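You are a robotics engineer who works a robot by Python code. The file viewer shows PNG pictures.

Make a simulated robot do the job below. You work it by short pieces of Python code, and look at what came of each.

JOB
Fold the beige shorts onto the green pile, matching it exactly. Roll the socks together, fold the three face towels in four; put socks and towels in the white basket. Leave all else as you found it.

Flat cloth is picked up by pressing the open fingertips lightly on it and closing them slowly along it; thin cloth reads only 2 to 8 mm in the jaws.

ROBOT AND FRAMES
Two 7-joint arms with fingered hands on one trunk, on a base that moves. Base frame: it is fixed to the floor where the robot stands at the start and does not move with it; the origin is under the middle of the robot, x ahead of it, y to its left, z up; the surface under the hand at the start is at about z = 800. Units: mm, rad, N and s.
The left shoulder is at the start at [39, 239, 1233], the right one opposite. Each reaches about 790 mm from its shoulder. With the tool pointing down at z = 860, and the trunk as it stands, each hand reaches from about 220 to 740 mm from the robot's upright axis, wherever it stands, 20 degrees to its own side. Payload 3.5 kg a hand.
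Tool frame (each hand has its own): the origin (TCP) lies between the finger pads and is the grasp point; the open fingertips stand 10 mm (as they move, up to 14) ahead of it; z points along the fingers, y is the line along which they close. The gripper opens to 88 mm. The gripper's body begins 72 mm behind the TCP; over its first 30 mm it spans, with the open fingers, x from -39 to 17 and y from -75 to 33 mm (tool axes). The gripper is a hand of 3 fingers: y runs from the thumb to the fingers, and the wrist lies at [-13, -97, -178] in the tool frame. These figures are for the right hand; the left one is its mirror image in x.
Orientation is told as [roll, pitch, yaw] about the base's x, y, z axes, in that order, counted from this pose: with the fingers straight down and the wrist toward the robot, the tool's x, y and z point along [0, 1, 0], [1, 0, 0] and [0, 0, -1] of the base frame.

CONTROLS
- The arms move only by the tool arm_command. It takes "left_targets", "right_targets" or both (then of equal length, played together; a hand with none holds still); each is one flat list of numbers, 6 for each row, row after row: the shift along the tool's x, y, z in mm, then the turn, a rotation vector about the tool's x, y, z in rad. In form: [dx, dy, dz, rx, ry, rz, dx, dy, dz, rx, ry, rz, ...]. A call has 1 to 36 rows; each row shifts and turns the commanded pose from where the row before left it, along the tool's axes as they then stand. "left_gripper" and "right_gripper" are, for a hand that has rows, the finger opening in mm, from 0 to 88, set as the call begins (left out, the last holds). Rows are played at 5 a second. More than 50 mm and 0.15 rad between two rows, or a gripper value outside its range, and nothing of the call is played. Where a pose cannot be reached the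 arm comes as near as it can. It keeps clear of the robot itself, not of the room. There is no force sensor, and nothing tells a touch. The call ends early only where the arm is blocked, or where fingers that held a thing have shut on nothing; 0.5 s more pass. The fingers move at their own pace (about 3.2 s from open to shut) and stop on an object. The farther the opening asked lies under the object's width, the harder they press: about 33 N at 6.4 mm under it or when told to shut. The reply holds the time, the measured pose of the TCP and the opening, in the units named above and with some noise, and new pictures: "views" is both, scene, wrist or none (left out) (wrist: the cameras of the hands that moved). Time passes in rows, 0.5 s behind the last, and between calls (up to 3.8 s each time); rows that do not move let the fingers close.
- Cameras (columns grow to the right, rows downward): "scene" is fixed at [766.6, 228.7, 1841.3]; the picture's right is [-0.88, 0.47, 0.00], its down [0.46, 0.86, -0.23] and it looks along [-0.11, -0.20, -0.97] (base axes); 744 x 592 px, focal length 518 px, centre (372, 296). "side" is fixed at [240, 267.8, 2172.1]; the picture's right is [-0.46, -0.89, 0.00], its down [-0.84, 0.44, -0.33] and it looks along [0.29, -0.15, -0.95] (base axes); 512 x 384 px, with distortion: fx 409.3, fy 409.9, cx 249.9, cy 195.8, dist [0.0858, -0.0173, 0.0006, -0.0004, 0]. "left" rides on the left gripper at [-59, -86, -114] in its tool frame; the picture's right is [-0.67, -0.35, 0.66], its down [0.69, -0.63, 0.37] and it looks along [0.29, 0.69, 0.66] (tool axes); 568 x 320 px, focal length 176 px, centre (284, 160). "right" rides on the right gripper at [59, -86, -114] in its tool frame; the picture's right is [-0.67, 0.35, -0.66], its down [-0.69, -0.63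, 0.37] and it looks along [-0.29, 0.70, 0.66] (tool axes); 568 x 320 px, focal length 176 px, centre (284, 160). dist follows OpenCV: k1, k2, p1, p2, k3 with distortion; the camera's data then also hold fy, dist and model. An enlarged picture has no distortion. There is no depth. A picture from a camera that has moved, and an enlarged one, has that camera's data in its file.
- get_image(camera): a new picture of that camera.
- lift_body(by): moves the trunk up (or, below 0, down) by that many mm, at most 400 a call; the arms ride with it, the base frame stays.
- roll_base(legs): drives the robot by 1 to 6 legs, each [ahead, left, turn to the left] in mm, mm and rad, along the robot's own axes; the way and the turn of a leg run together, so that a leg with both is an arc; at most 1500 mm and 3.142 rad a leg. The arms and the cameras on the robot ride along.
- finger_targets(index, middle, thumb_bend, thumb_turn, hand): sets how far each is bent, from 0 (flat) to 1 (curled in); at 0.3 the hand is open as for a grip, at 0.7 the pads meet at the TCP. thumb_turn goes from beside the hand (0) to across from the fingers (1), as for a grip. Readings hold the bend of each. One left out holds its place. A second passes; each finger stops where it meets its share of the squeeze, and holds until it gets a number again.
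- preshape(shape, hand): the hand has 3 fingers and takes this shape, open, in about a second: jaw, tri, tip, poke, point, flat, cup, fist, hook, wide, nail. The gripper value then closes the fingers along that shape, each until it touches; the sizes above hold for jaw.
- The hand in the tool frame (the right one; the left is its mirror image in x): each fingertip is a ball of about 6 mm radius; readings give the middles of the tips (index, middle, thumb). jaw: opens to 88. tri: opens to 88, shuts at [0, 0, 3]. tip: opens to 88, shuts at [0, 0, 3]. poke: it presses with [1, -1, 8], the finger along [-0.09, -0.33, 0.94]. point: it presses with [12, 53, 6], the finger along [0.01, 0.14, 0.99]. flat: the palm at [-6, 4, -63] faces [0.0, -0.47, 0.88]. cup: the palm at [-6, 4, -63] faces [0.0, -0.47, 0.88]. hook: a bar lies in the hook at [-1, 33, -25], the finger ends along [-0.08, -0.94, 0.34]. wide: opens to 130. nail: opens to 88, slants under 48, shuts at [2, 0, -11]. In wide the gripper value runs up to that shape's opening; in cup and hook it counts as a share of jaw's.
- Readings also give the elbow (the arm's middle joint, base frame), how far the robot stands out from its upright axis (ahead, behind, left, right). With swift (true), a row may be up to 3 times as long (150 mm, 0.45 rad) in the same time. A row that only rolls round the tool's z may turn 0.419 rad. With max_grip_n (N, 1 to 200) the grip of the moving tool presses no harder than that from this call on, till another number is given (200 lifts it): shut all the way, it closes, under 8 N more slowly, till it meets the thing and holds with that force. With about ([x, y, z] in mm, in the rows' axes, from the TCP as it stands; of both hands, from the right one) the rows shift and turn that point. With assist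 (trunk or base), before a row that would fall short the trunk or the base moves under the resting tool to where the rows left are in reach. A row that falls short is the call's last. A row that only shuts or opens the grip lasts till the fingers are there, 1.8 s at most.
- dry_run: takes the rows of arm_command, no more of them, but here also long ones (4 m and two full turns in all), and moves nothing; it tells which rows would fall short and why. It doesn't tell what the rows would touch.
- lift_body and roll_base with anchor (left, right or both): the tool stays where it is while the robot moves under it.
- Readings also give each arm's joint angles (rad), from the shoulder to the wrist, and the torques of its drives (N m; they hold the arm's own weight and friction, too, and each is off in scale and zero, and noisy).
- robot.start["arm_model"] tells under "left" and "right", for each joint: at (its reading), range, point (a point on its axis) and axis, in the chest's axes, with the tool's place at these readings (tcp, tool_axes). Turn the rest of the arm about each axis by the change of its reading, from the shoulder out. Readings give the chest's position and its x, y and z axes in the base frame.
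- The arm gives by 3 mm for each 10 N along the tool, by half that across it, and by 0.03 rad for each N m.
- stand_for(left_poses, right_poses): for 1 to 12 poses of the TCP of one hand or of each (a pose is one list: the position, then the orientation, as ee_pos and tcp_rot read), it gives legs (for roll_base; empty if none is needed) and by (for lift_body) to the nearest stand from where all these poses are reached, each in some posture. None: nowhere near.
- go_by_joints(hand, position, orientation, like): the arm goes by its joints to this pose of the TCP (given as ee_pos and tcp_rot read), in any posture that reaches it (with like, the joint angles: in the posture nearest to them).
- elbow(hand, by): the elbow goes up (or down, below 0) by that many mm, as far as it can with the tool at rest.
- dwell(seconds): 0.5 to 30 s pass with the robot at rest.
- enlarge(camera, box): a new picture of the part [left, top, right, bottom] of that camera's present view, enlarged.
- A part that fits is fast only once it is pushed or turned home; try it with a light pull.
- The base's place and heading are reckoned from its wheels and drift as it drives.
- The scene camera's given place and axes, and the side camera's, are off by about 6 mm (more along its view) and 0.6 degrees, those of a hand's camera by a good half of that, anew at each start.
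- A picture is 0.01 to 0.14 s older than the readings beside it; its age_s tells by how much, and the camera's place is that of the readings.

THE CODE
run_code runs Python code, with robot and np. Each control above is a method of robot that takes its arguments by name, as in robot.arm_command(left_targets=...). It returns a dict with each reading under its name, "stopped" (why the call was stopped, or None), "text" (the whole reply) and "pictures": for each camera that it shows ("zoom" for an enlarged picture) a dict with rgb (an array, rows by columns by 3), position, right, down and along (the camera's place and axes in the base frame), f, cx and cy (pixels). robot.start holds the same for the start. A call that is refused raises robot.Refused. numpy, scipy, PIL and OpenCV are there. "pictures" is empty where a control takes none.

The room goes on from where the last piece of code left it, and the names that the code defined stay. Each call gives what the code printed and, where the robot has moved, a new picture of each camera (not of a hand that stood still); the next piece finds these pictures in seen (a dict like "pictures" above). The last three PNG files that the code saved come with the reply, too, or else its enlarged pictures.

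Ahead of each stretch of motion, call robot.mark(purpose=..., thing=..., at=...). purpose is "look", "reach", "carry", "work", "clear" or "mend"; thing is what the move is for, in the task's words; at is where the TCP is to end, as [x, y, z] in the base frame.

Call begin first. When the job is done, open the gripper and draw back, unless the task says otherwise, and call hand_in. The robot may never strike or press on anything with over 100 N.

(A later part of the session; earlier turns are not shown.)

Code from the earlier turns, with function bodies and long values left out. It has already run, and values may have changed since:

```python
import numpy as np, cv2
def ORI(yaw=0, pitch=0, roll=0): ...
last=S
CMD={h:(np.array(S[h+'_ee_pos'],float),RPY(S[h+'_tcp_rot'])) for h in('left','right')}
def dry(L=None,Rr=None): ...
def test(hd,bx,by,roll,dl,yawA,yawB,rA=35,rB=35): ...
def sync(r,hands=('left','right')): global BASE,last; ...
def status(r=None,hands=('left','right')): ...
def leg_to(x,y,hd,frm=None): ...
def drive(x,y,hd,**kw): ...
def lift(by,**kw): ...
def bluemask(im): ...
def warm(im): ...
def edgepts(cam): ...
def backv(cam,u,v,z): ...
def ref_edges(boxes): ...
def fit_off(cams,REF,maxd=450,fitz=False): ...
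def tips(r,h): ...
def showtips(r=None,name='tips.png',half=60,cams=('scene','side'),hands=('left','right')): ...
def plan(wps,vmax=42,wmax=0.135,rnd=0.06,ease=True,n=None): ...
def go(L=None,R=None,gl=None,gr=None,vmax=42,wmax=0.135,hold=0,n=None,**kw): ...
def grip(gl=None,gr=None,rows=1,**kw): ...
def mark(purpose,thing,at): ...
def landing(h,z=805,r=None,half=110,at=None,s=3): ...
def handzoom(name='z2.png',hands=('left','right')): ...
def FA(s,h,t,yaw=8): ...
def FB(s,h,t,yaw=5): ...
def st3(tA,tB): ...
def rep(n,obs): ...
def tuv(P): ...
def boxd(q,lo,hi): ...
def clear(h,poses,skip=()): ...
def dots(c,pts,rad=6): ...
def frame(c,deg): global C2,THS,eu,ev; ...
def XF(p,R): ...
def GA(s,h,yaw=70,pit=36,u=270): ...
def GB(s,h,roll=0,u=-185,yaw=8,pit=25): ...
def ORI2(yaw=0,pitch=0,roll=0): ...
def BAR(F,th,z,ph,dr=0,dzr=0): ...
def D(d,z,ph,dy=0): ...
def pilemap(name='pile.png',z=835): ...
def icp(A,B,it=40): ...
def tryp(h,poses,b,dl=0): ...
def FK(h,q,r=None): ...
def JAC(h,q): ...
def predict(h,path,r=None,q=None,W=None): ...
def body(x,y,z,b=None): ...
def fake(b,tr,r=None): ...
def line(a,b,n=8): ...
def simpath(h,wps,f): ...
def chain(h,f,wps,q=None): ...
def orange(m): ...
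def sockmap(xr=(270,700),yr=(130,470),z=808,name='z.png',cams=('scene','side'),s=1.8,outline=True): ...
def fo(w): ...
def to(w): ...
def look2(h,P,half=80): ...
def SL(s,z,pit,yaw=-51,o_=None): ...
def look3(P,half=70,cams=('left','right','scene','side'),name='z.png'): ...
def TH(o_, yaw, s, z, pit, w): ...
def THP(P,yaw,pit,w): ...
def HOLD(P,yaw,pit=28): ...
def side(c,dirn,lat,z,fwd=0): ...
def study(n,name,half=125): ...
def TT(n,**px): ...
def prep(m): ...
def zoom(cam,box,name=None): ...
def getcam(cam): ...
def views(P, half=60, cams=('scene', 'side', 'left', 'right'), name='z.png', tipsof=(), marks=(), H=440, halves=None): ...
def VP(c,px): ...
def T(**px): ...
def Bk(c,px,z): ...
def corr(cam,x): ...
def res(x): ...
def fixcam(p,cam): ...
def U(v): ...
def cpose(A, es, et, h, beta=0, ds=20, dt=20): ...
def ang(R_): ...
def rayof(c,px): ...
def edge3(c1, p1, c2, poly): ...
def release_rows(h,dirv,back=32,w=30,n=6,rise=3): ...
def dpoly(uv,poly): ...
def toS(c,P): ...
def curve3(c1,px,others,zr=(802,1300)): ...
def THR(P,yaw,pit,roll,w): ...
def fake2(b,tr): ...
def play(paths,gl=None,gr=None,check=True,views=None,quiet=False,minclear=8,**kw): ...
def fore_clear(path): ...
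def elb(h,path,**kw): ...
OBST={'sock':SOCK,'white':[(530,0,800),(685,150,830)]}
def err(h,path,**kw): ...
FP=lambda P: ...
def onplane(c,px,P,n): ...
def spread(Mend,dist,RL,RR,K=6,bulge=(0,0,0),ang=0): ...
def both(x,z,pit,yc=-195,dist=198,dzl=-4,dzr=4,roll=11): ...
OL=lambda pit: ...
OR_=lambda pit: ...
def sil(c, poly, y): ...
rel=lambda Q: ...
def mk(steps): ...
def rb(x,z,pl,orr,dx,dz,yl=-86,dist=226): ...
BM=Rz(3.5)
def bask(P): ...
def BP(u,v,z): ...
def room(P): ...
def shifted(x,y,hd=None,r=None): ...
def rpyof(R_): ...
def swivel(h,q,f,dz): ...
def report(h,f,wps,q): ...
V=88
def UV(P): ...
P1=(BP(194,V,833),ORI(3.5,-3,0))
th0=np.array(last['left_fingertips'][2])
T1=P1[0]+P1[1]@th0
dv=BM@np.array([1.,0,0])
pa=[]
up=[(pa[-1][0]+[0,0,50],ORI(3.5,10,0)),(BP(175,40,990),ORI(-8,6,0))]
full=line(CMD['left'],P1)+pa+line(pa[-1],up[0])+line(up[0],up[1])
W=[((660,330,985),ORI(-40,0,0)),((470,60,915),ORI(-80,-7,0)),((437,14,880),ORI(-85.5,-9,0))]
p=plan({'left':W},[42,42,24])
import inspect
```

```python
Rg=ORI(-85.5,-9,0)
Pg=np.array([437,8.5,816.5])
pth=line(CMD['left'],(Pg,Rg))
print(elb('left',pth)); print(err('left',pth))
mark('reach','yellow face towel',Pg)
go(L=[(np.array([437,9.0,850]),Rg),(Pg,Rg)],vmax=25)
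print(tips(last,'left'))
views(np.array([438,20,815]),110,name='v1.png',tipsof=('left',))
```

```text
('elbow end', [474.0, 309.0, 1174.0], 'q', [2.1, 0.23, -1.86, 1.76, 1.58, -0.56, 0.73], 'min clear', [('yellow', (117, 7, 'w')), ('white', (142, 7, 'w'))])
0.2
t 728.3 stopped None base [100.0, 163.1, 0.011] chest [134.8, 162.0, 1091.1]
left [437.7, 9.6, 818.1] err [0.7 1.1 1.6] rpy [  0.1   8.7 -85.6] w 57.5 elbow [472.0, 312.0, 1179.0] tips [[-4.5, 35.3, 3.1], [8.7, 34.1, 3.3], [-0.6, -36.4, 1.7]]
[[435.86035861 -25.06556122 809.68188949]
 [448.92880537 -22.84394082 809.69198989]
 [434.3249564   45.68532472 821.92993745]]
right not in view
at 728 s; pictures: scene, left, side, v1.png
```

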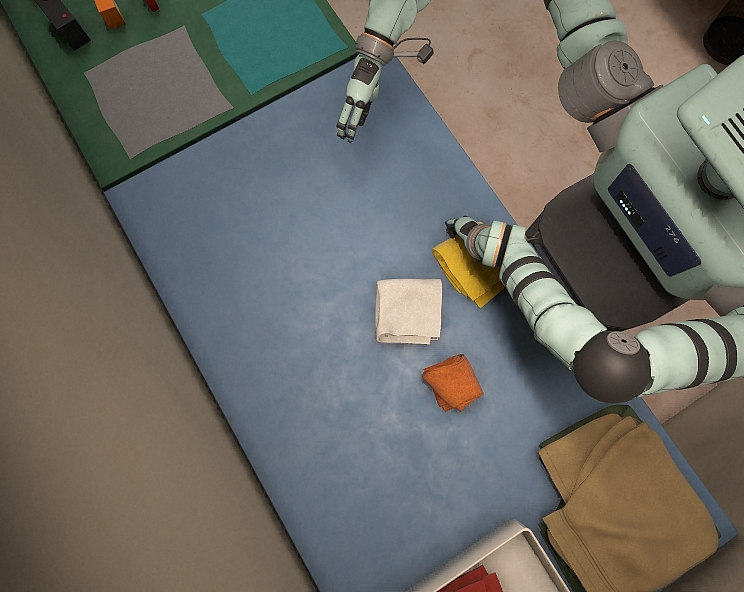

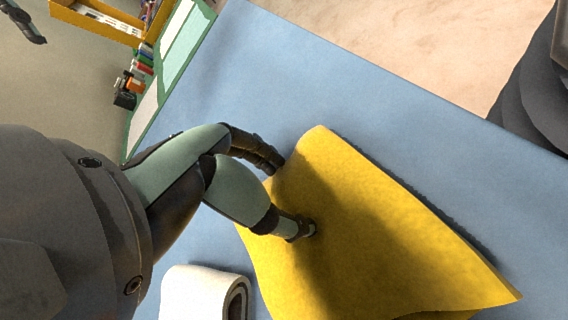

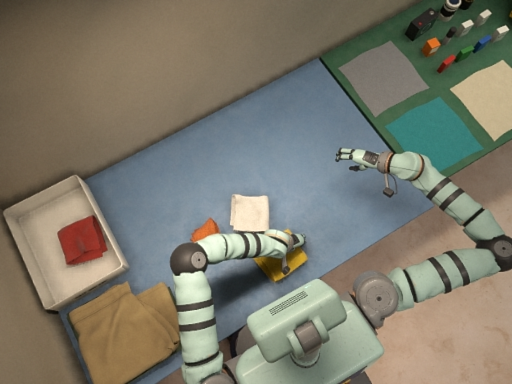

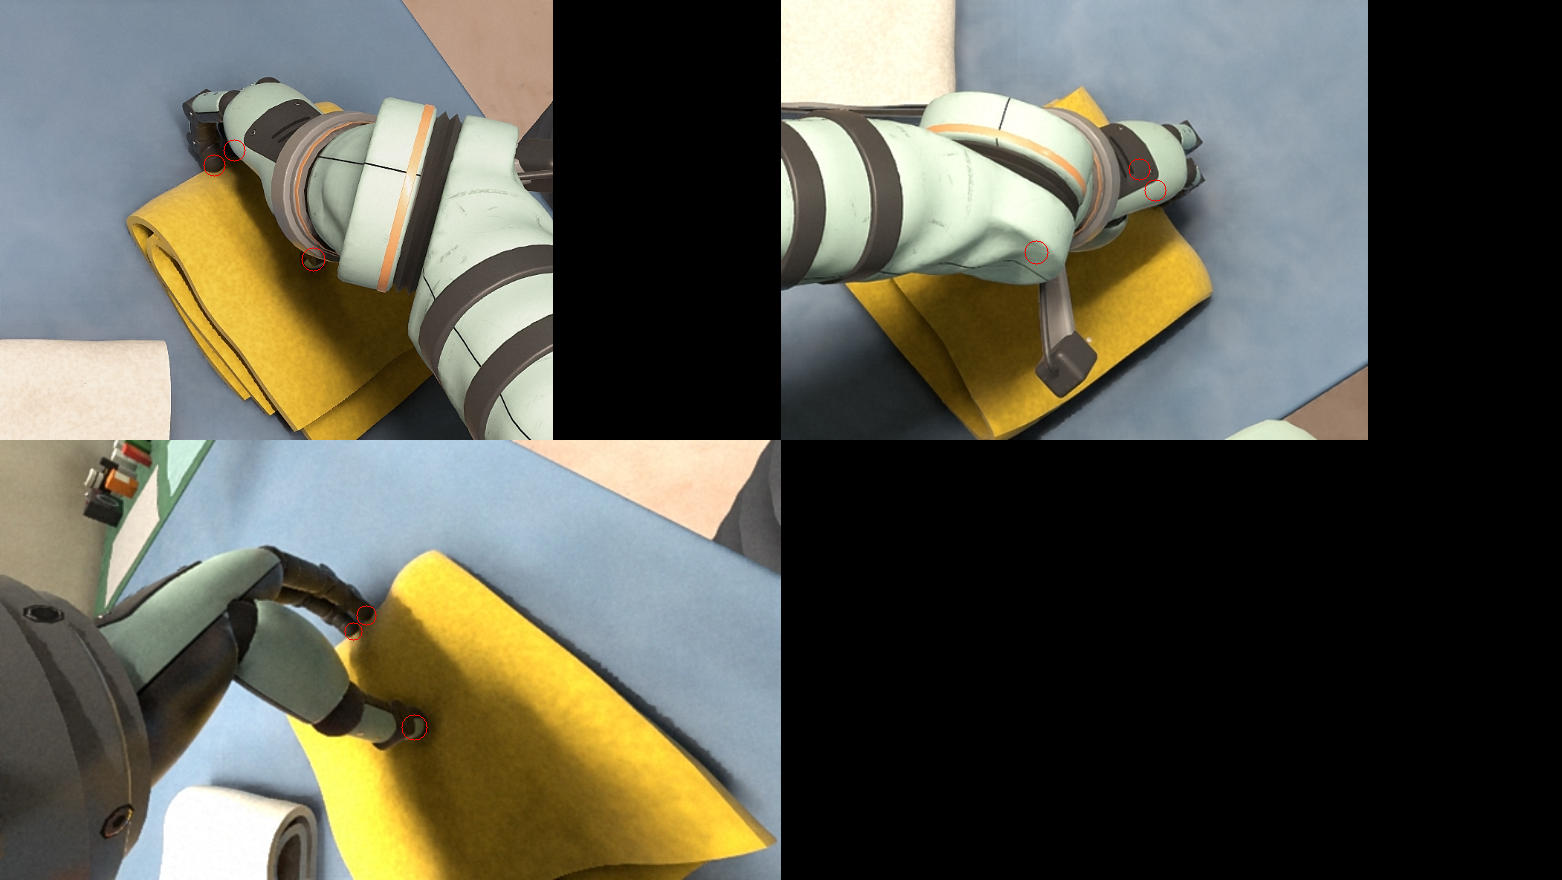

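```python
Pg2=np.array([437,8.5,814.0])
play({'left':[(Pg2,Rg)]*8},gl=0,max_grip_n=15)
print(tips(last,'left'), last['left_grip_width'])
views(np.array([438,20,815]),110,name='v1.png',tipsof=('left',))
```

```text
t 730.3 stopped None base [100.0, 163.1, 0.011] chest [135.0, 161.8, 1091.1]
left [437.9, 9.2, 815.8] err [0.9 0.7 1.8] rpy [  0.2   8.9 -85.6] w 26.9 elbow [472.0, 311.0, 1178.0] tips [[-5.2, 12.0, 4.1], [8.8, 11.7, 4.0], [-0.2, -32.5, 2.3]]
[[433.58848098  -2.38570552 809.8811968 ]
 [447.52579714  -1.03796874 810.06780796]
 [435.2166858   41.55503671 818.54434413]] 26.9
right not in view
at 731 s; pictures: scene, left, side, v1.png
```

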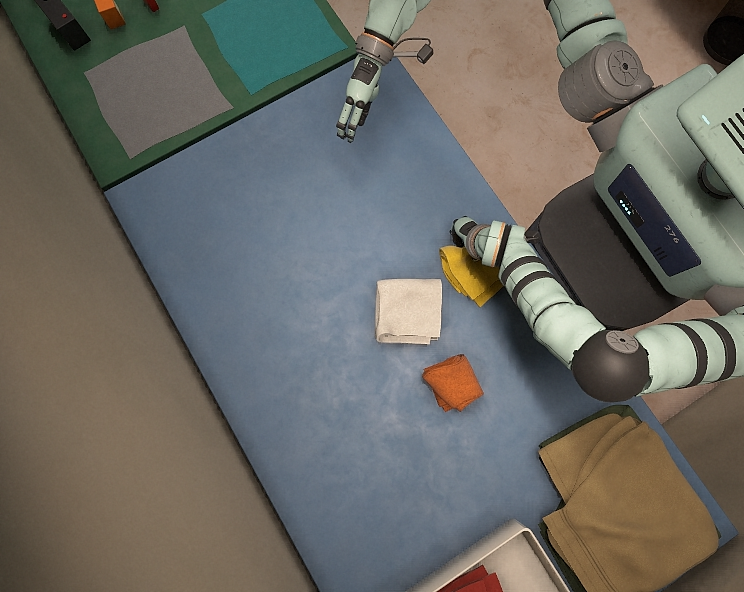

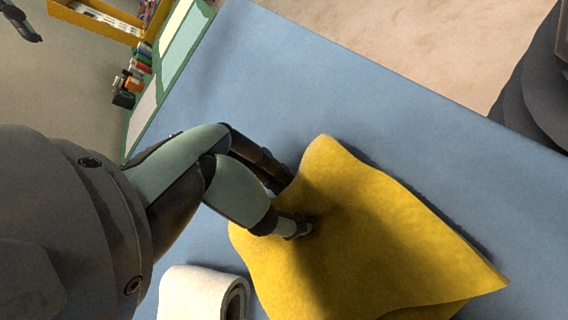

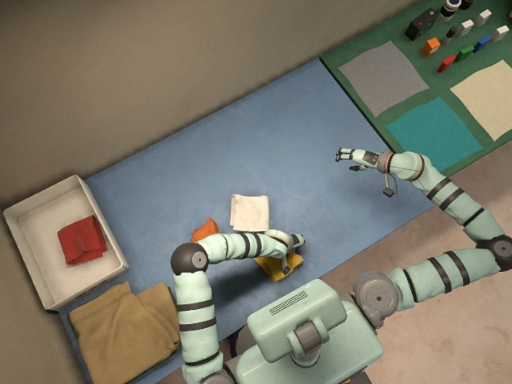

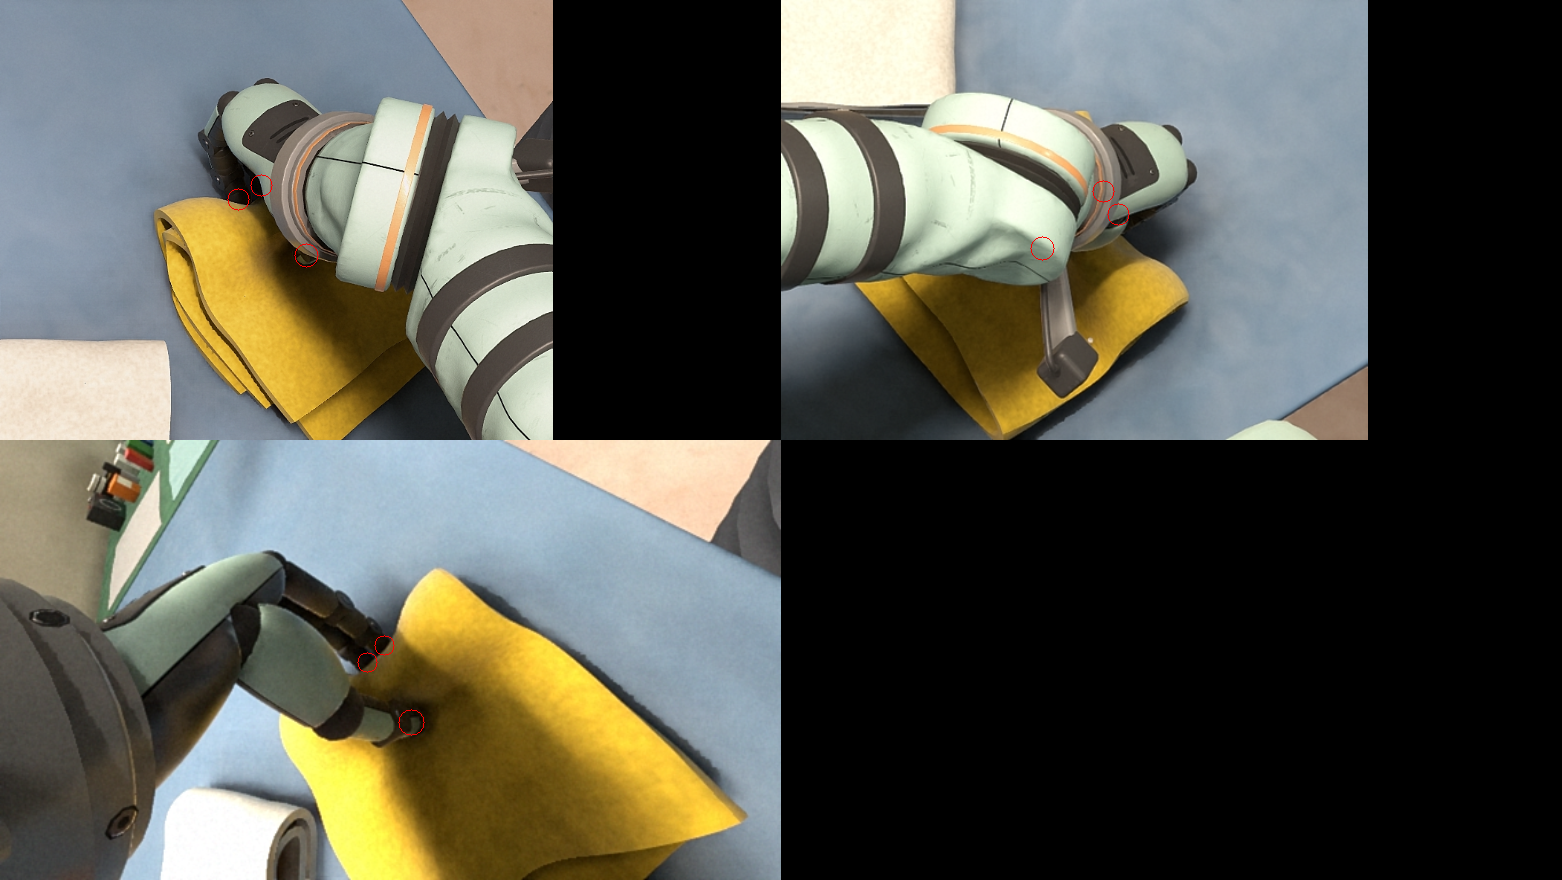

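```python
play({'left':[(Pg2,Rg)]*3},gl=0,max_grip_n=15)
print(tips(last,'left'), last['left_grip_width'])
views(np.array([438,30,815]),110,name='v1.png',tipsof=('left',))
```

```text
t 732.2 stopped None base [100.0, 163.1, 0.011] chest [134.8, 162.3, 1091.1]
left [437.9, 9.9, 816.6] err [0.9 1.4 2.6] rpy [  0.2   9.  -85.5] w 3.7 elbow [472.0, 311.0, 1178.0] tips [[-4.4, -0.9, 2.4], [7.0, -0.4, 4.3], [1.3, -28.4, 3.2]]
[[433.42117743  10.81654106 814.35721136]
 [444.80734647  11.51283866 812.43618971]
 [436.95818901  38.46492661 817.88372878]] 3.7
right not in view
at 732 s; pictures: scene, left, side, v1.png
```

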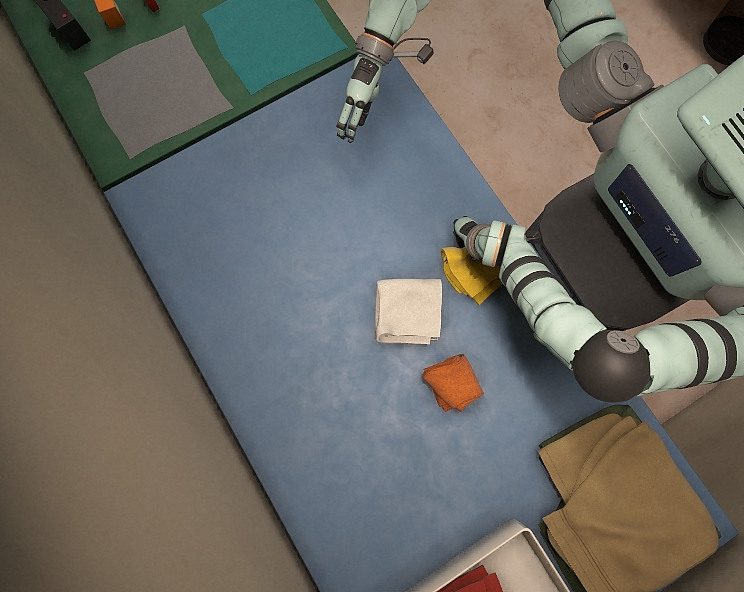

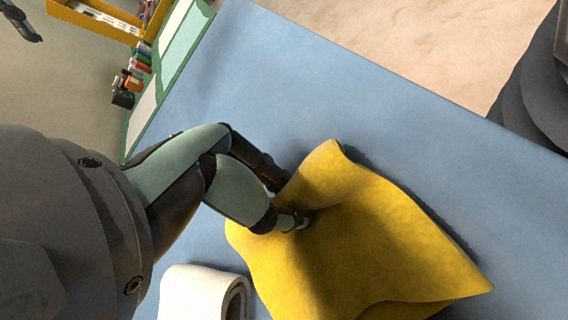

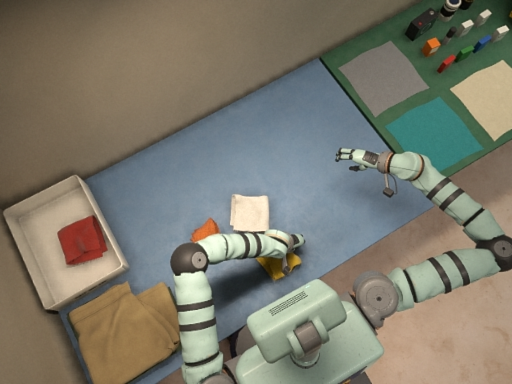

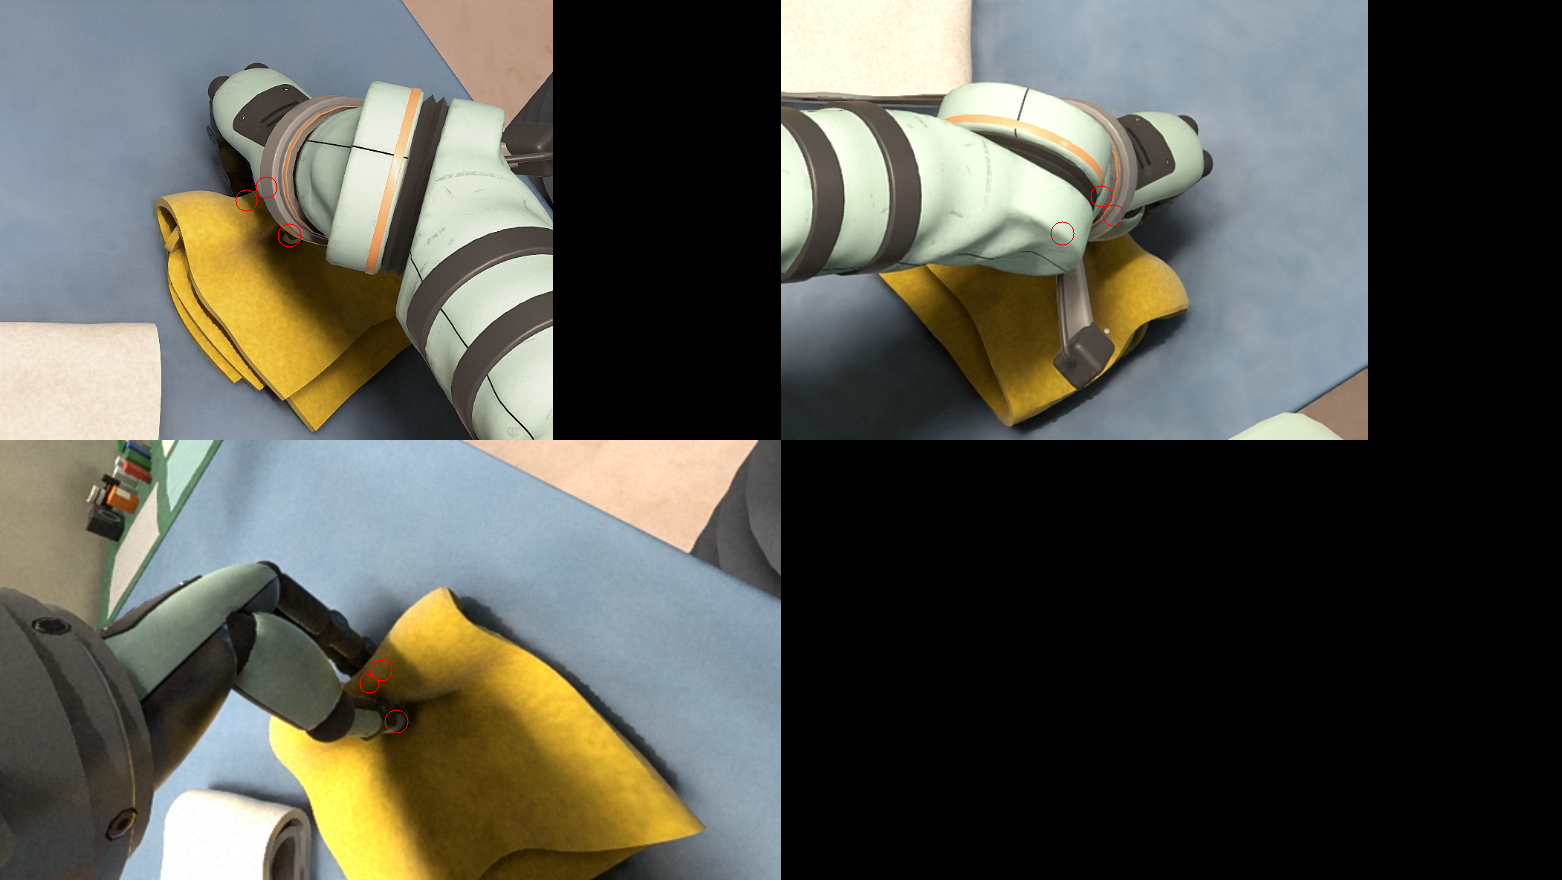

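```python
wps=[(np.array([437,14,845]),Rg),(np.array([440,40,905]),Rg),(np.array([450,70,985]),ORI(-80,-9,0))]
pth=plan({'left':wps},30,0.135)['left']
print(elb('left',pth), err('left',pth))
mark('carry','yellow face towel',BP(194,88,850))
play({'left':pth},gl=0,max_grip_n=15)
print(tips(last,'left'), last['left_grip_width'])
views(np.array([450,80,930]),130,name='v1.png',tipsof=('left',))
```

```text
('elbow end', [441.0, 406.0, 1280.0], 'q', [2.35, 0.64, -1.69, 1.98, 2.12, -0.79, 0.54], 'min clear', [('yellow', (122, 0, 'w')), ('white', (146, 0, 'w'))]) 0.2
t 734.3 stopped None base [100.0, 163.1, 0.011] chest [135.7, 162.3, 1090.5]
left [450.3, 72.1, 985.8] err [0.3 2.1 0.8] rpy [ -0.3   8.9 -80.1] w 2.7 elbow [439.0, 412.0, 1281.0] tips [[-5.6, 0.0, 2.8], [8.3, -0.4, 4.5], [1.6, -27.4, 2.5]]
[[444.69609531  71.55631714 983.0612665 ]
 [458.26563035  74.60318313 981.37475342]
 [447.14265389  99.42272436 987.55211271]] 2.7
right not in view
at 735 s; pictures: scene, left, side, v1.png
```

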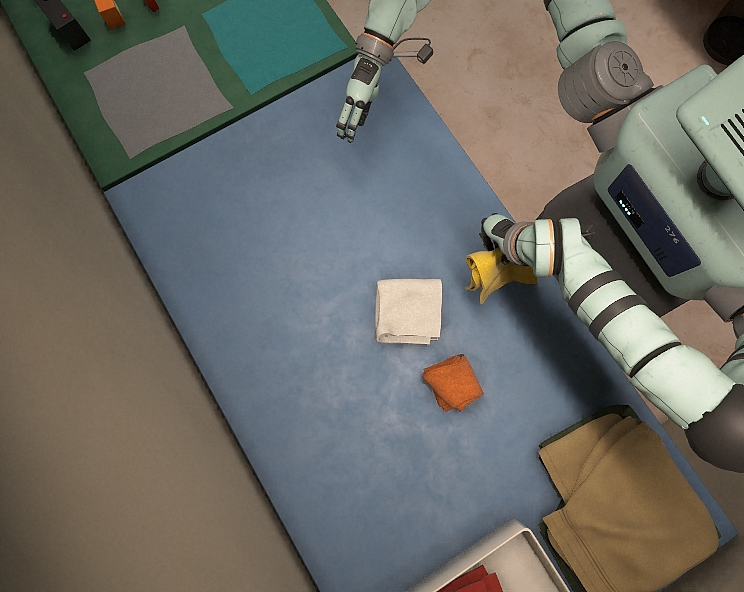

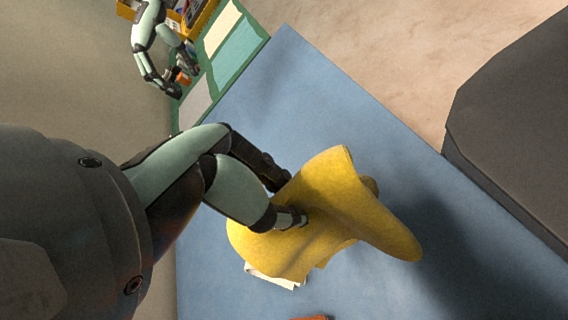

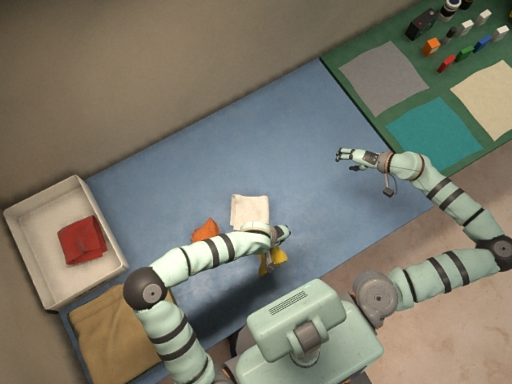

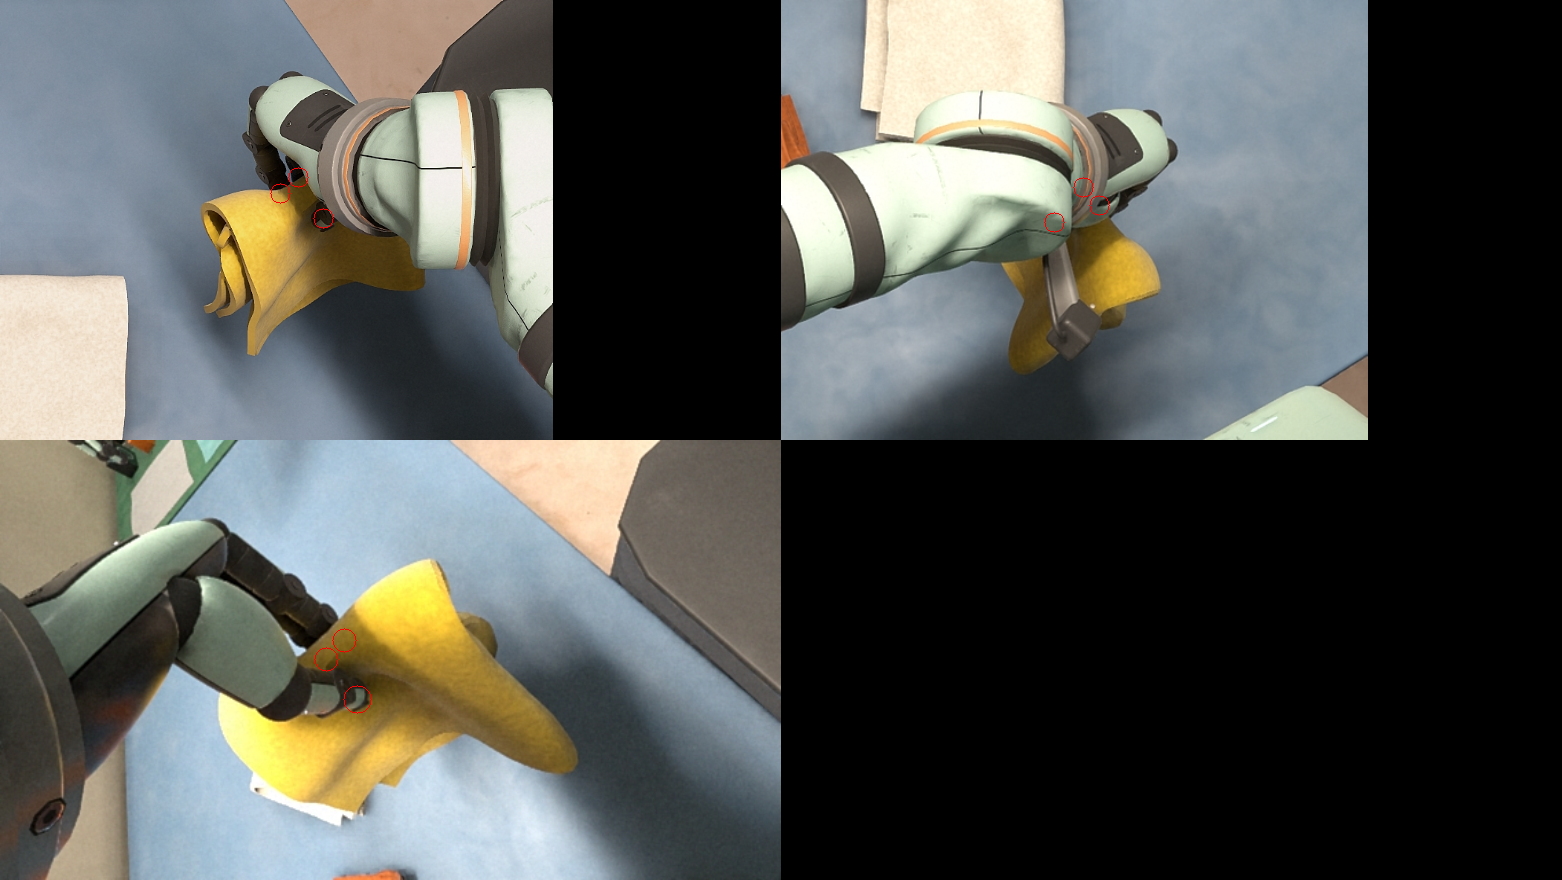

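```python
views(np.array([490,85,930]),75,cams=('scene','side','left'),name='v1.png',H=500)
r=robot.get_image(camera='right')
from PIL import Image
Image.fromarray(r['pictures']['right']['rgb']).resize((1136,640)).save('v2.png')
```

```text
at 735 s; pictures: v1.png, v2.png
```

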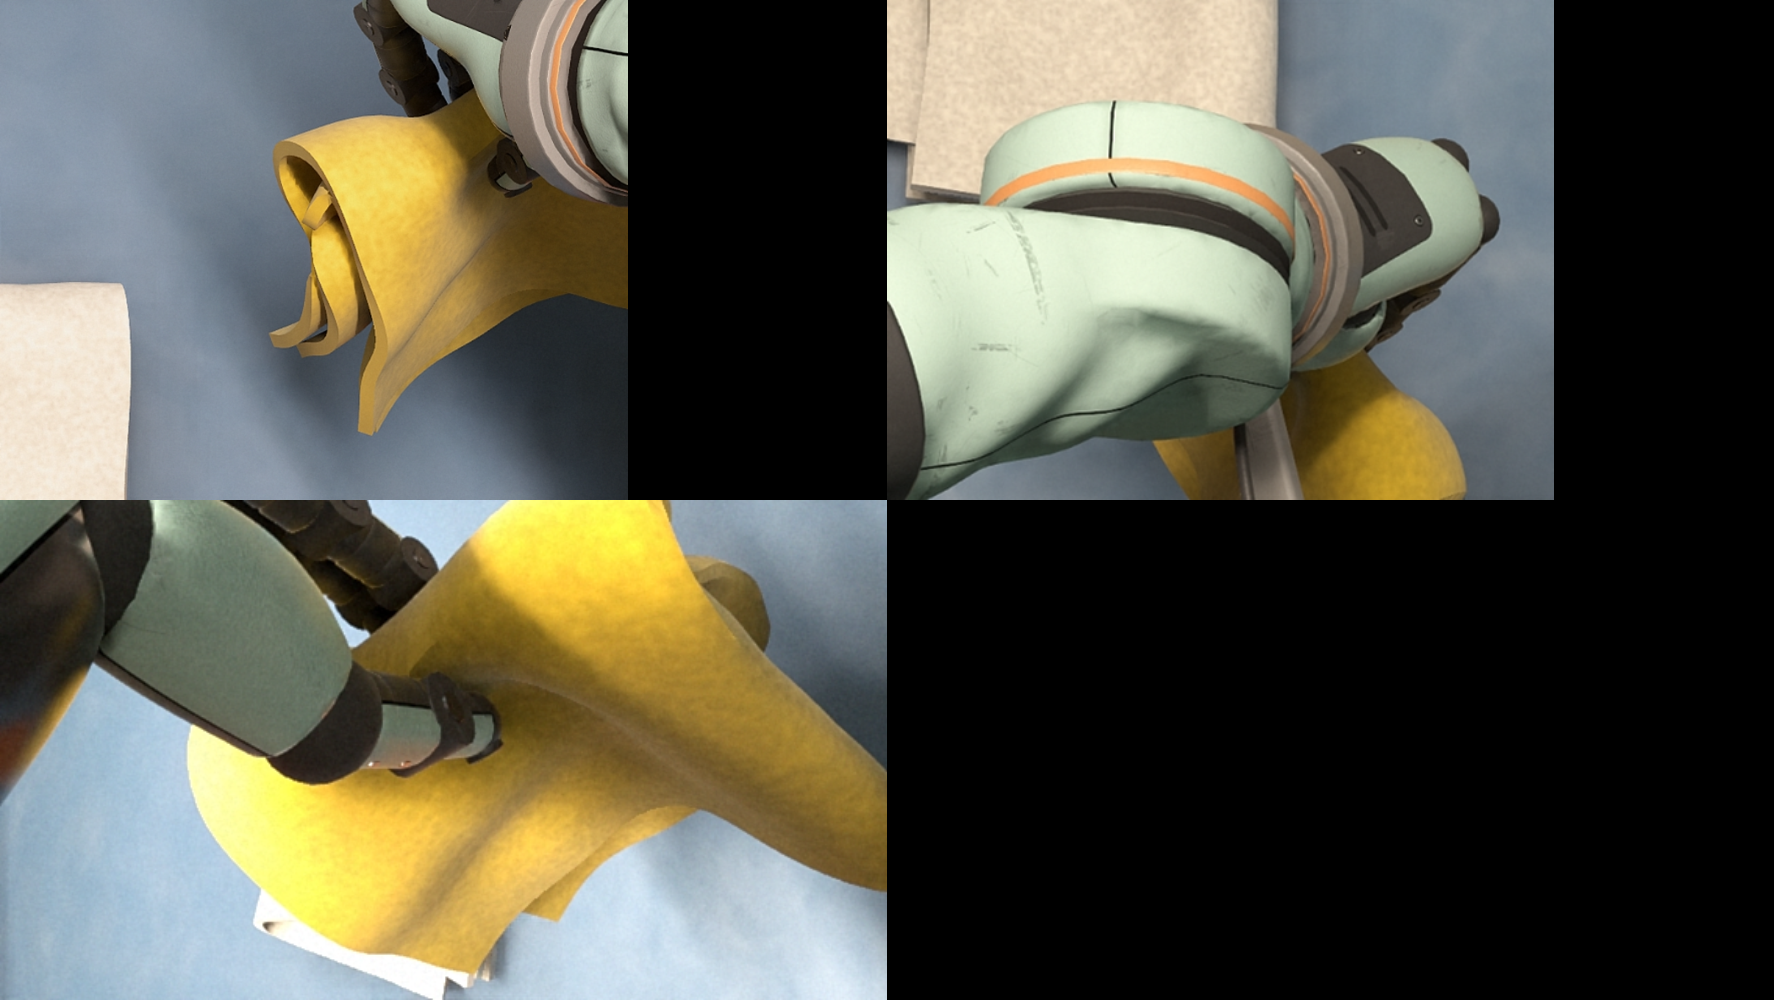

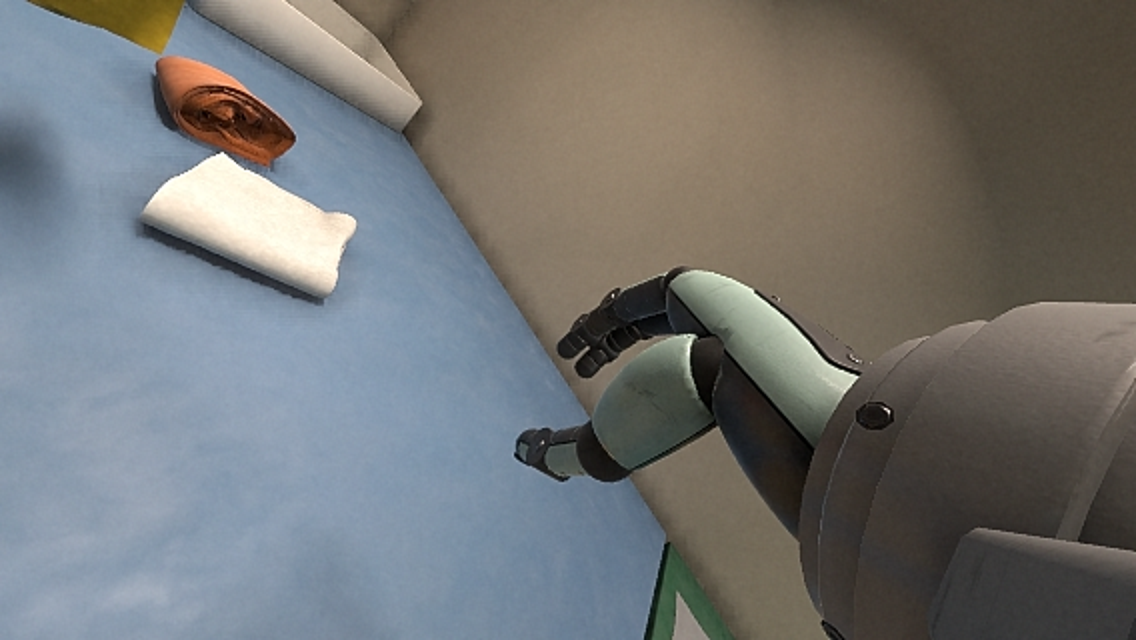

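```python
import inspect
z=robot.enlarge(camera='right',box=[0,0,128,72])['pictures']['zoom']
Image.fromarray(z['rgb']).save('v2.png')
print(z['rgb'].shape)
zr=z
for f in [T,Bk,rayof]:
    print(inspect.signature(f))
print(T(scene=(370,433),left=(474,970)))
print(T(scene=(362,432),left=(556,918)))
```

```text
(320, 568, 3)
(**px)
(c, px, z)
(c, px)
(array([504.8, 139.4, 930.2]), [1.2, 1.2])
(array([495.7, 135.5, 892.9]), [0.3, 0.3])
at 735 s; pictures: v2.png
```

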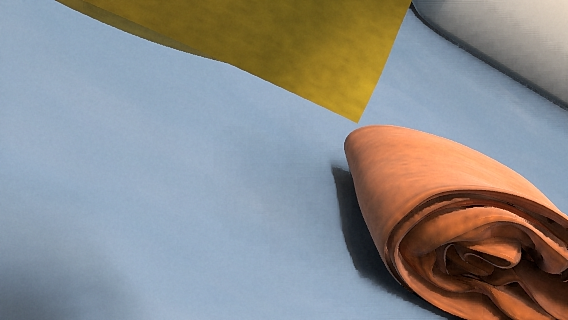

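```python
def rayz(z,px):
    d=np.array(z['along'])+np.array(z['right'])*(px[0]-z['cx'])/z['f']+np.array(z['down'])*(px[1]-z['cy'])/z['f']
    return np.array(z['position'],float),d/np.linalg.norm(d)
def tri2(r1,r2):
    A=np.zeros((3,3));b=np.zeros(3)
    for o,d in (r1,r2):
        M=np.eye(3)-np.outer(d,d);A+=M;b+=M@o
    P=np.linalg.solve(A,b)
    return P.round(1),[round(float(np.linalg.norm(np.cross(P-o,d))),1) for o,d in (r1,r2)]
rs=rayof('scene',(272,337)); print(rs)
for px in [(272,337),(302,350),(362,432)]:
    print(px,tri2(rayof('scene',px),rayz(zr,(358,122))))
print(tri2(rayof('scene',(285,145)),rayof('left',(190,760))))
for z_ in (985,995,1005): print(Bk('scene',(285,145),z_))
```

```text
(array([ 772.6,  222.7, 1841.3]), array([-0.26948823, -0.12717904, -0.9545688 ]))
(272, 337) (array([515.7,  96.4, 909. ]), [6.5, 6.5])
(302, 350) (array([513.3, 102.8, 907.6]), [10.6, 10.6])
(362, 432) (array([513.9, 130.4, 897.3]), [17.4, 17.4])
(array([ 507.9,   72. , 1008.7]), [6.1, 6.1])
[498.7  61.5 985. ]
[501.9  63.3 995. ]
[ 505.1   65.2 1005. ]
at 735 s; pictures: none, as the robot has not moved
```

```python
am=robot.start['arm_model']['left']
for j in (am['joints'] if isinstance(am,dict) and 'joints' in am else []): print(j)
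print(am.keys() if isinstance(am,dict) else am)
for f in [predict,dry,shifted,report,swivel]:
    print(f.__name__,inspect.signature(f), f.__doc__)
OBST_=OBST; print(OBST if not isinstance(OBST,dict) else {k:np.round(v).tolist() if not isinstance(v,tuple) else v for k,v in OBST.items()})
```

```text
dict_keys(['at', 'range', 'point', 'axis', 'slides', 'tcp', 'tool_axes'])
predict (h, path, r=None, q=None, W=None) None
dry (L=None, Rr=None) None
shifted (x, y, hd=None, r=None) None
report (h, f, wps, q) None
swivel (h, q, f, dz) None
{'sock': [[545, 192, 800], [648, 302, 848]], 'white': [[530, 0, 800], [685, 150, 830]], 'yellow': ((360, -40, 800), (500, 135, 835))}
at 735 s; pictures: none, as the robot has not moved
```

```python
OBST.pop('yellow',None)
print(np.round(am['range'],2).tolist())
print(np.round(am['axis'],2).tolist())
def cand(wps,vmax=42,show=True):
    pth=plan({'left':wps},vmax,0.135)['left']
    out=predict('left',pth)
    return pth,out
yawF=12
wps=[(np.array([520,200,1050]),ORI(-50,5,0)),(np.array([680,450,1060]),ORI(-5,25,0)),(BP(250,100,990),ORI(yawF,42,0)),(BP(280,100,915),ORI(yawF,45,0)),(BP(255,100,865),ORI(yawF,45,0)),(BP(222,100,845),ORI(yawF,40,0))]
pth,out=cand(wps)
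print(type(out),len(out)); print(out[0] if not isinstance(out,tuple) else [type(o) for o in out])
print(elb('left',pth),err('left',pth))
```

```text
[[-1.15, 2.97], [-0.4, 2.57], [-2.57, 2.57], [0.03, 2.51], [-2.86, 2.86], [-2.86, 2.86], [-3.0, 3.0]]
[[0.0, -0.96, -0.3], [0.83, -0.16, 0.53], [-0.53, 0.04, 0.85], [-0.1, -0.99, -0.02], [-0.6, 0.07, -0.79], [-0.83, -0.56, -0.05], [-0.65, -0.0, 0.76]]
<class 'list'> 24
(array([ 2.3609678 ,  0.66851696, -1.69583012,  2.00358419,  2.097587  ,
       -0.77427444,  0.57084281]), [array([ 169.79769,  336.33236, 1083.82565]), array([ 189.49045577,  393.91043513, 1112.75878758]), array([ 261.40147578,  408.24690454, 1165.50594627]), array([ 438.44423529,  414.96108786, 1283.32129709]), array([ 459.41120103,  324.67993494, 1258.61586318]), array([ 451.34656884,  147.8143075 , 1178.32176267]), array([ 456.71743905,  121.9018185 , 1130.06738317])])
('elbow end', [395.0, 618.0, 1047.0], 'q', [1.26, 1.14, -1.46, 1.1, -0.25, -0.52, 2.35], 'min clear', [('basket', (-6, 23, 'w')), ('wallL', (31, 11, 'elbow'))]) 0.3
at 735 s; pictures: none, as the robot has not moved
```

```python
def show(pth,step=1):
    out=predict('left',pth)
    for i,((p,R),o) in enumerate(zip(pth,out)):
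        if i%step and i!=len(pth)-1: continue
        q=o[0]; J=o[1]
        print(i,np.round(UV(p)).astype(int).tolist(),'q',np.round(q,2).tolist(),'elb',np.round(J[3]).astype(int).tolist(),'wr',np.round(UV(J[5])).astype(int).tolist(),np.round(UV(J[6])).astype(int).tolist(), [np.round(x,1) for x in o[2:]])
print(UV(np.array([800,600,900])))
show(pth)
```

```text
[182.  78. 900.]
0 [-196, -423, 988] q [2.36, 0.67, -1.7, 2.0, 2.1, -0.77, 0.57] elb [438, 415, 1283] wr [-194, -352, 1178] [-190, -378, 1130] []
1 [-181, -400, 1000] q [2.39, 0.77, -1.74, 2.07, 2.03, -0.73, 0.65] elb [427, 444, 1294] wr [-190, -321, 1187] [-182, -349, 1140] []
2 [-163, -371, 1015] q [2.43, 0.9, -1.79, 2.15, 1.95, -0.7, 0.75] elb [409, 479, 1302] wr [-185, -284, 1197] [-174, -313, 1152] []
3 [-145, -342, 1030] q [2.47, 1.03, -1.84, 2.2, 1.88, -0.68, 0.85] elb [390, 513, 1306] wr [-182, -249, 1207] [-166, -279, 1163] []
4 [-126, -312, 1044] q [2.49, 1.14, -1.88, 2.24, 1.81, -0.69, 0.94] elb [370, 543, 1304] wr [-179, -216, 1215] [-158, -246, 1173] []
5 [-104, -280, 1051] q [2.51, 1.25, -1.93, 2.27, 1.72, -0.7, 1.02] elb [353, 569, 1297] wr [-173, -185, 1216] [-148, -213, 1176] []
6 [-80, -247, 1052] q [2.5, 1.34, -1.97, 2.28, 1.61, -0.72, 1.1] elb [338, 592, 1286] wr [-166, -155, 1212] [-136, -182, 1174] []
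7 [-55, -213, 1054] q [2.48, 1.43, -2.01, 2.27, 1.51, -0.74, 1.17] elb [325, 611, 1274] wr [-158, -128, 1207] [-124, -152, 1171] []
8 [-31, -179, 1055] q [2.46, 1.5, -2.03, 2.25, 1.41, -0.76, 1.23] elb [314, 626, 1262] wr [-149, -102, 1201] [-110, -123, 1168] []
9 [-6, -145, 1057] q [2.42, 1.55, -2.04, 2.22, 1.31, -0.78, 1.31] elb [305, 637, 1251] wr [-138, -78, 1195] [-96, -96, 1164] []
10 [19, -112, 1058] q [2.39, 1.59, -2.05, 2.17, 1.21, -0.78, 1.38] elb [299, 645, 1242] wr [-126, -56, 1189] [-81, -70, 1160] []
11 [44, -78, 1058] q [2.34, 1.61, -2.05, 2.11, 1.11, -0.78, 1.47] elb [297, 649, 1235] wr [-112, -36, 1182] [-64, -45, 1155] []
12 [71, -50, 1053] q [2.28, 1.6, -2.04, 2.03, 0.98, -0.75, 1.54] elb [302, 650, 1229] wr [-92, -18, 1169] [-44, -24, 1145] []
13 [101, -24, 1043] q [2.19, 1.57, -2.03, 1.93, 0.83, -0.69, 1.62] elb [314, 648, 1221] wr [-68, 1, 1151] [-18, -3, 1129] []
14 [132, 2, 1032] q [2.09, 1.53, -2.0, 1.81, 0.68, -0.63, 1.72] elb [329, 644, 1212] wr [-43, 18, 1132] [8, 17, 1112] []
15 [163, 28, 1021] q [1.98, 1.47, -1.95, 1.67, 0.54, -0.58, 1.83] elb [346, 640, 1198] wr [-17, 36, 1113] [35, 37, 1095] []
16 [194, 53, 1010] q [1.87, 1.41, -1.89, 1.51, 0.4, -0.54, 1.93] elb [364, 633, 1181] wr [9, 53, 1093] [62, 57, 1078] []
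17 [225, 79, 998] q [1.76, 1.33, -1.81, 1.32, 0.27, -0.48, 2.02] elb [384, 624, 1159] wr [36, 70, 1073] [90, 76, 1060] []
18 [251, 97, 979] q [1.63, 1.23, -1.72, 1.13, 0.11, -0.44, 2.11] elb [404, 612, 1130] wr [60, 82, 1045] [113, 90, 1035] []
19 [268, 100, 943] q [1.49, 1.12, -1.58, 0.96, -0.11, -0.4, 2.23] elb [419, 599, 1091] wr [75, 84, 1005] [129, 92, 996] []
20 [271, 100, 905] q [1.37, 1.04, -1.45, 0.86, -0.33, -0.39, 2.35] elb [423, 589, 1056] wr [77, 84, 963] [131, 92, 955] []
21 [253, 100, 871] q [1.29, 1.05, -1.41, 0.93, -0.38, -0.45, 2.41] elb [412, 599, 1040] wr [60, 84, 931] [114, 92, 923] []
22 [230, 100, 850] q [1.26, 1.12, -1.45, 1.06, -0.29, -0.51, 2.37] elb [399, 614, 1044] wr [40, 84, 920] [93, 92, 909] []
23 [222, 100, 845] q [1.26, 1.14, -1.46, 1.1, -0.25, -0.52, 2.35] elb [395, 618, 1047] wr [33, 85, 919] [86, 93, 907] []
at 735 s; pictures: none, as the robot has not moved
```

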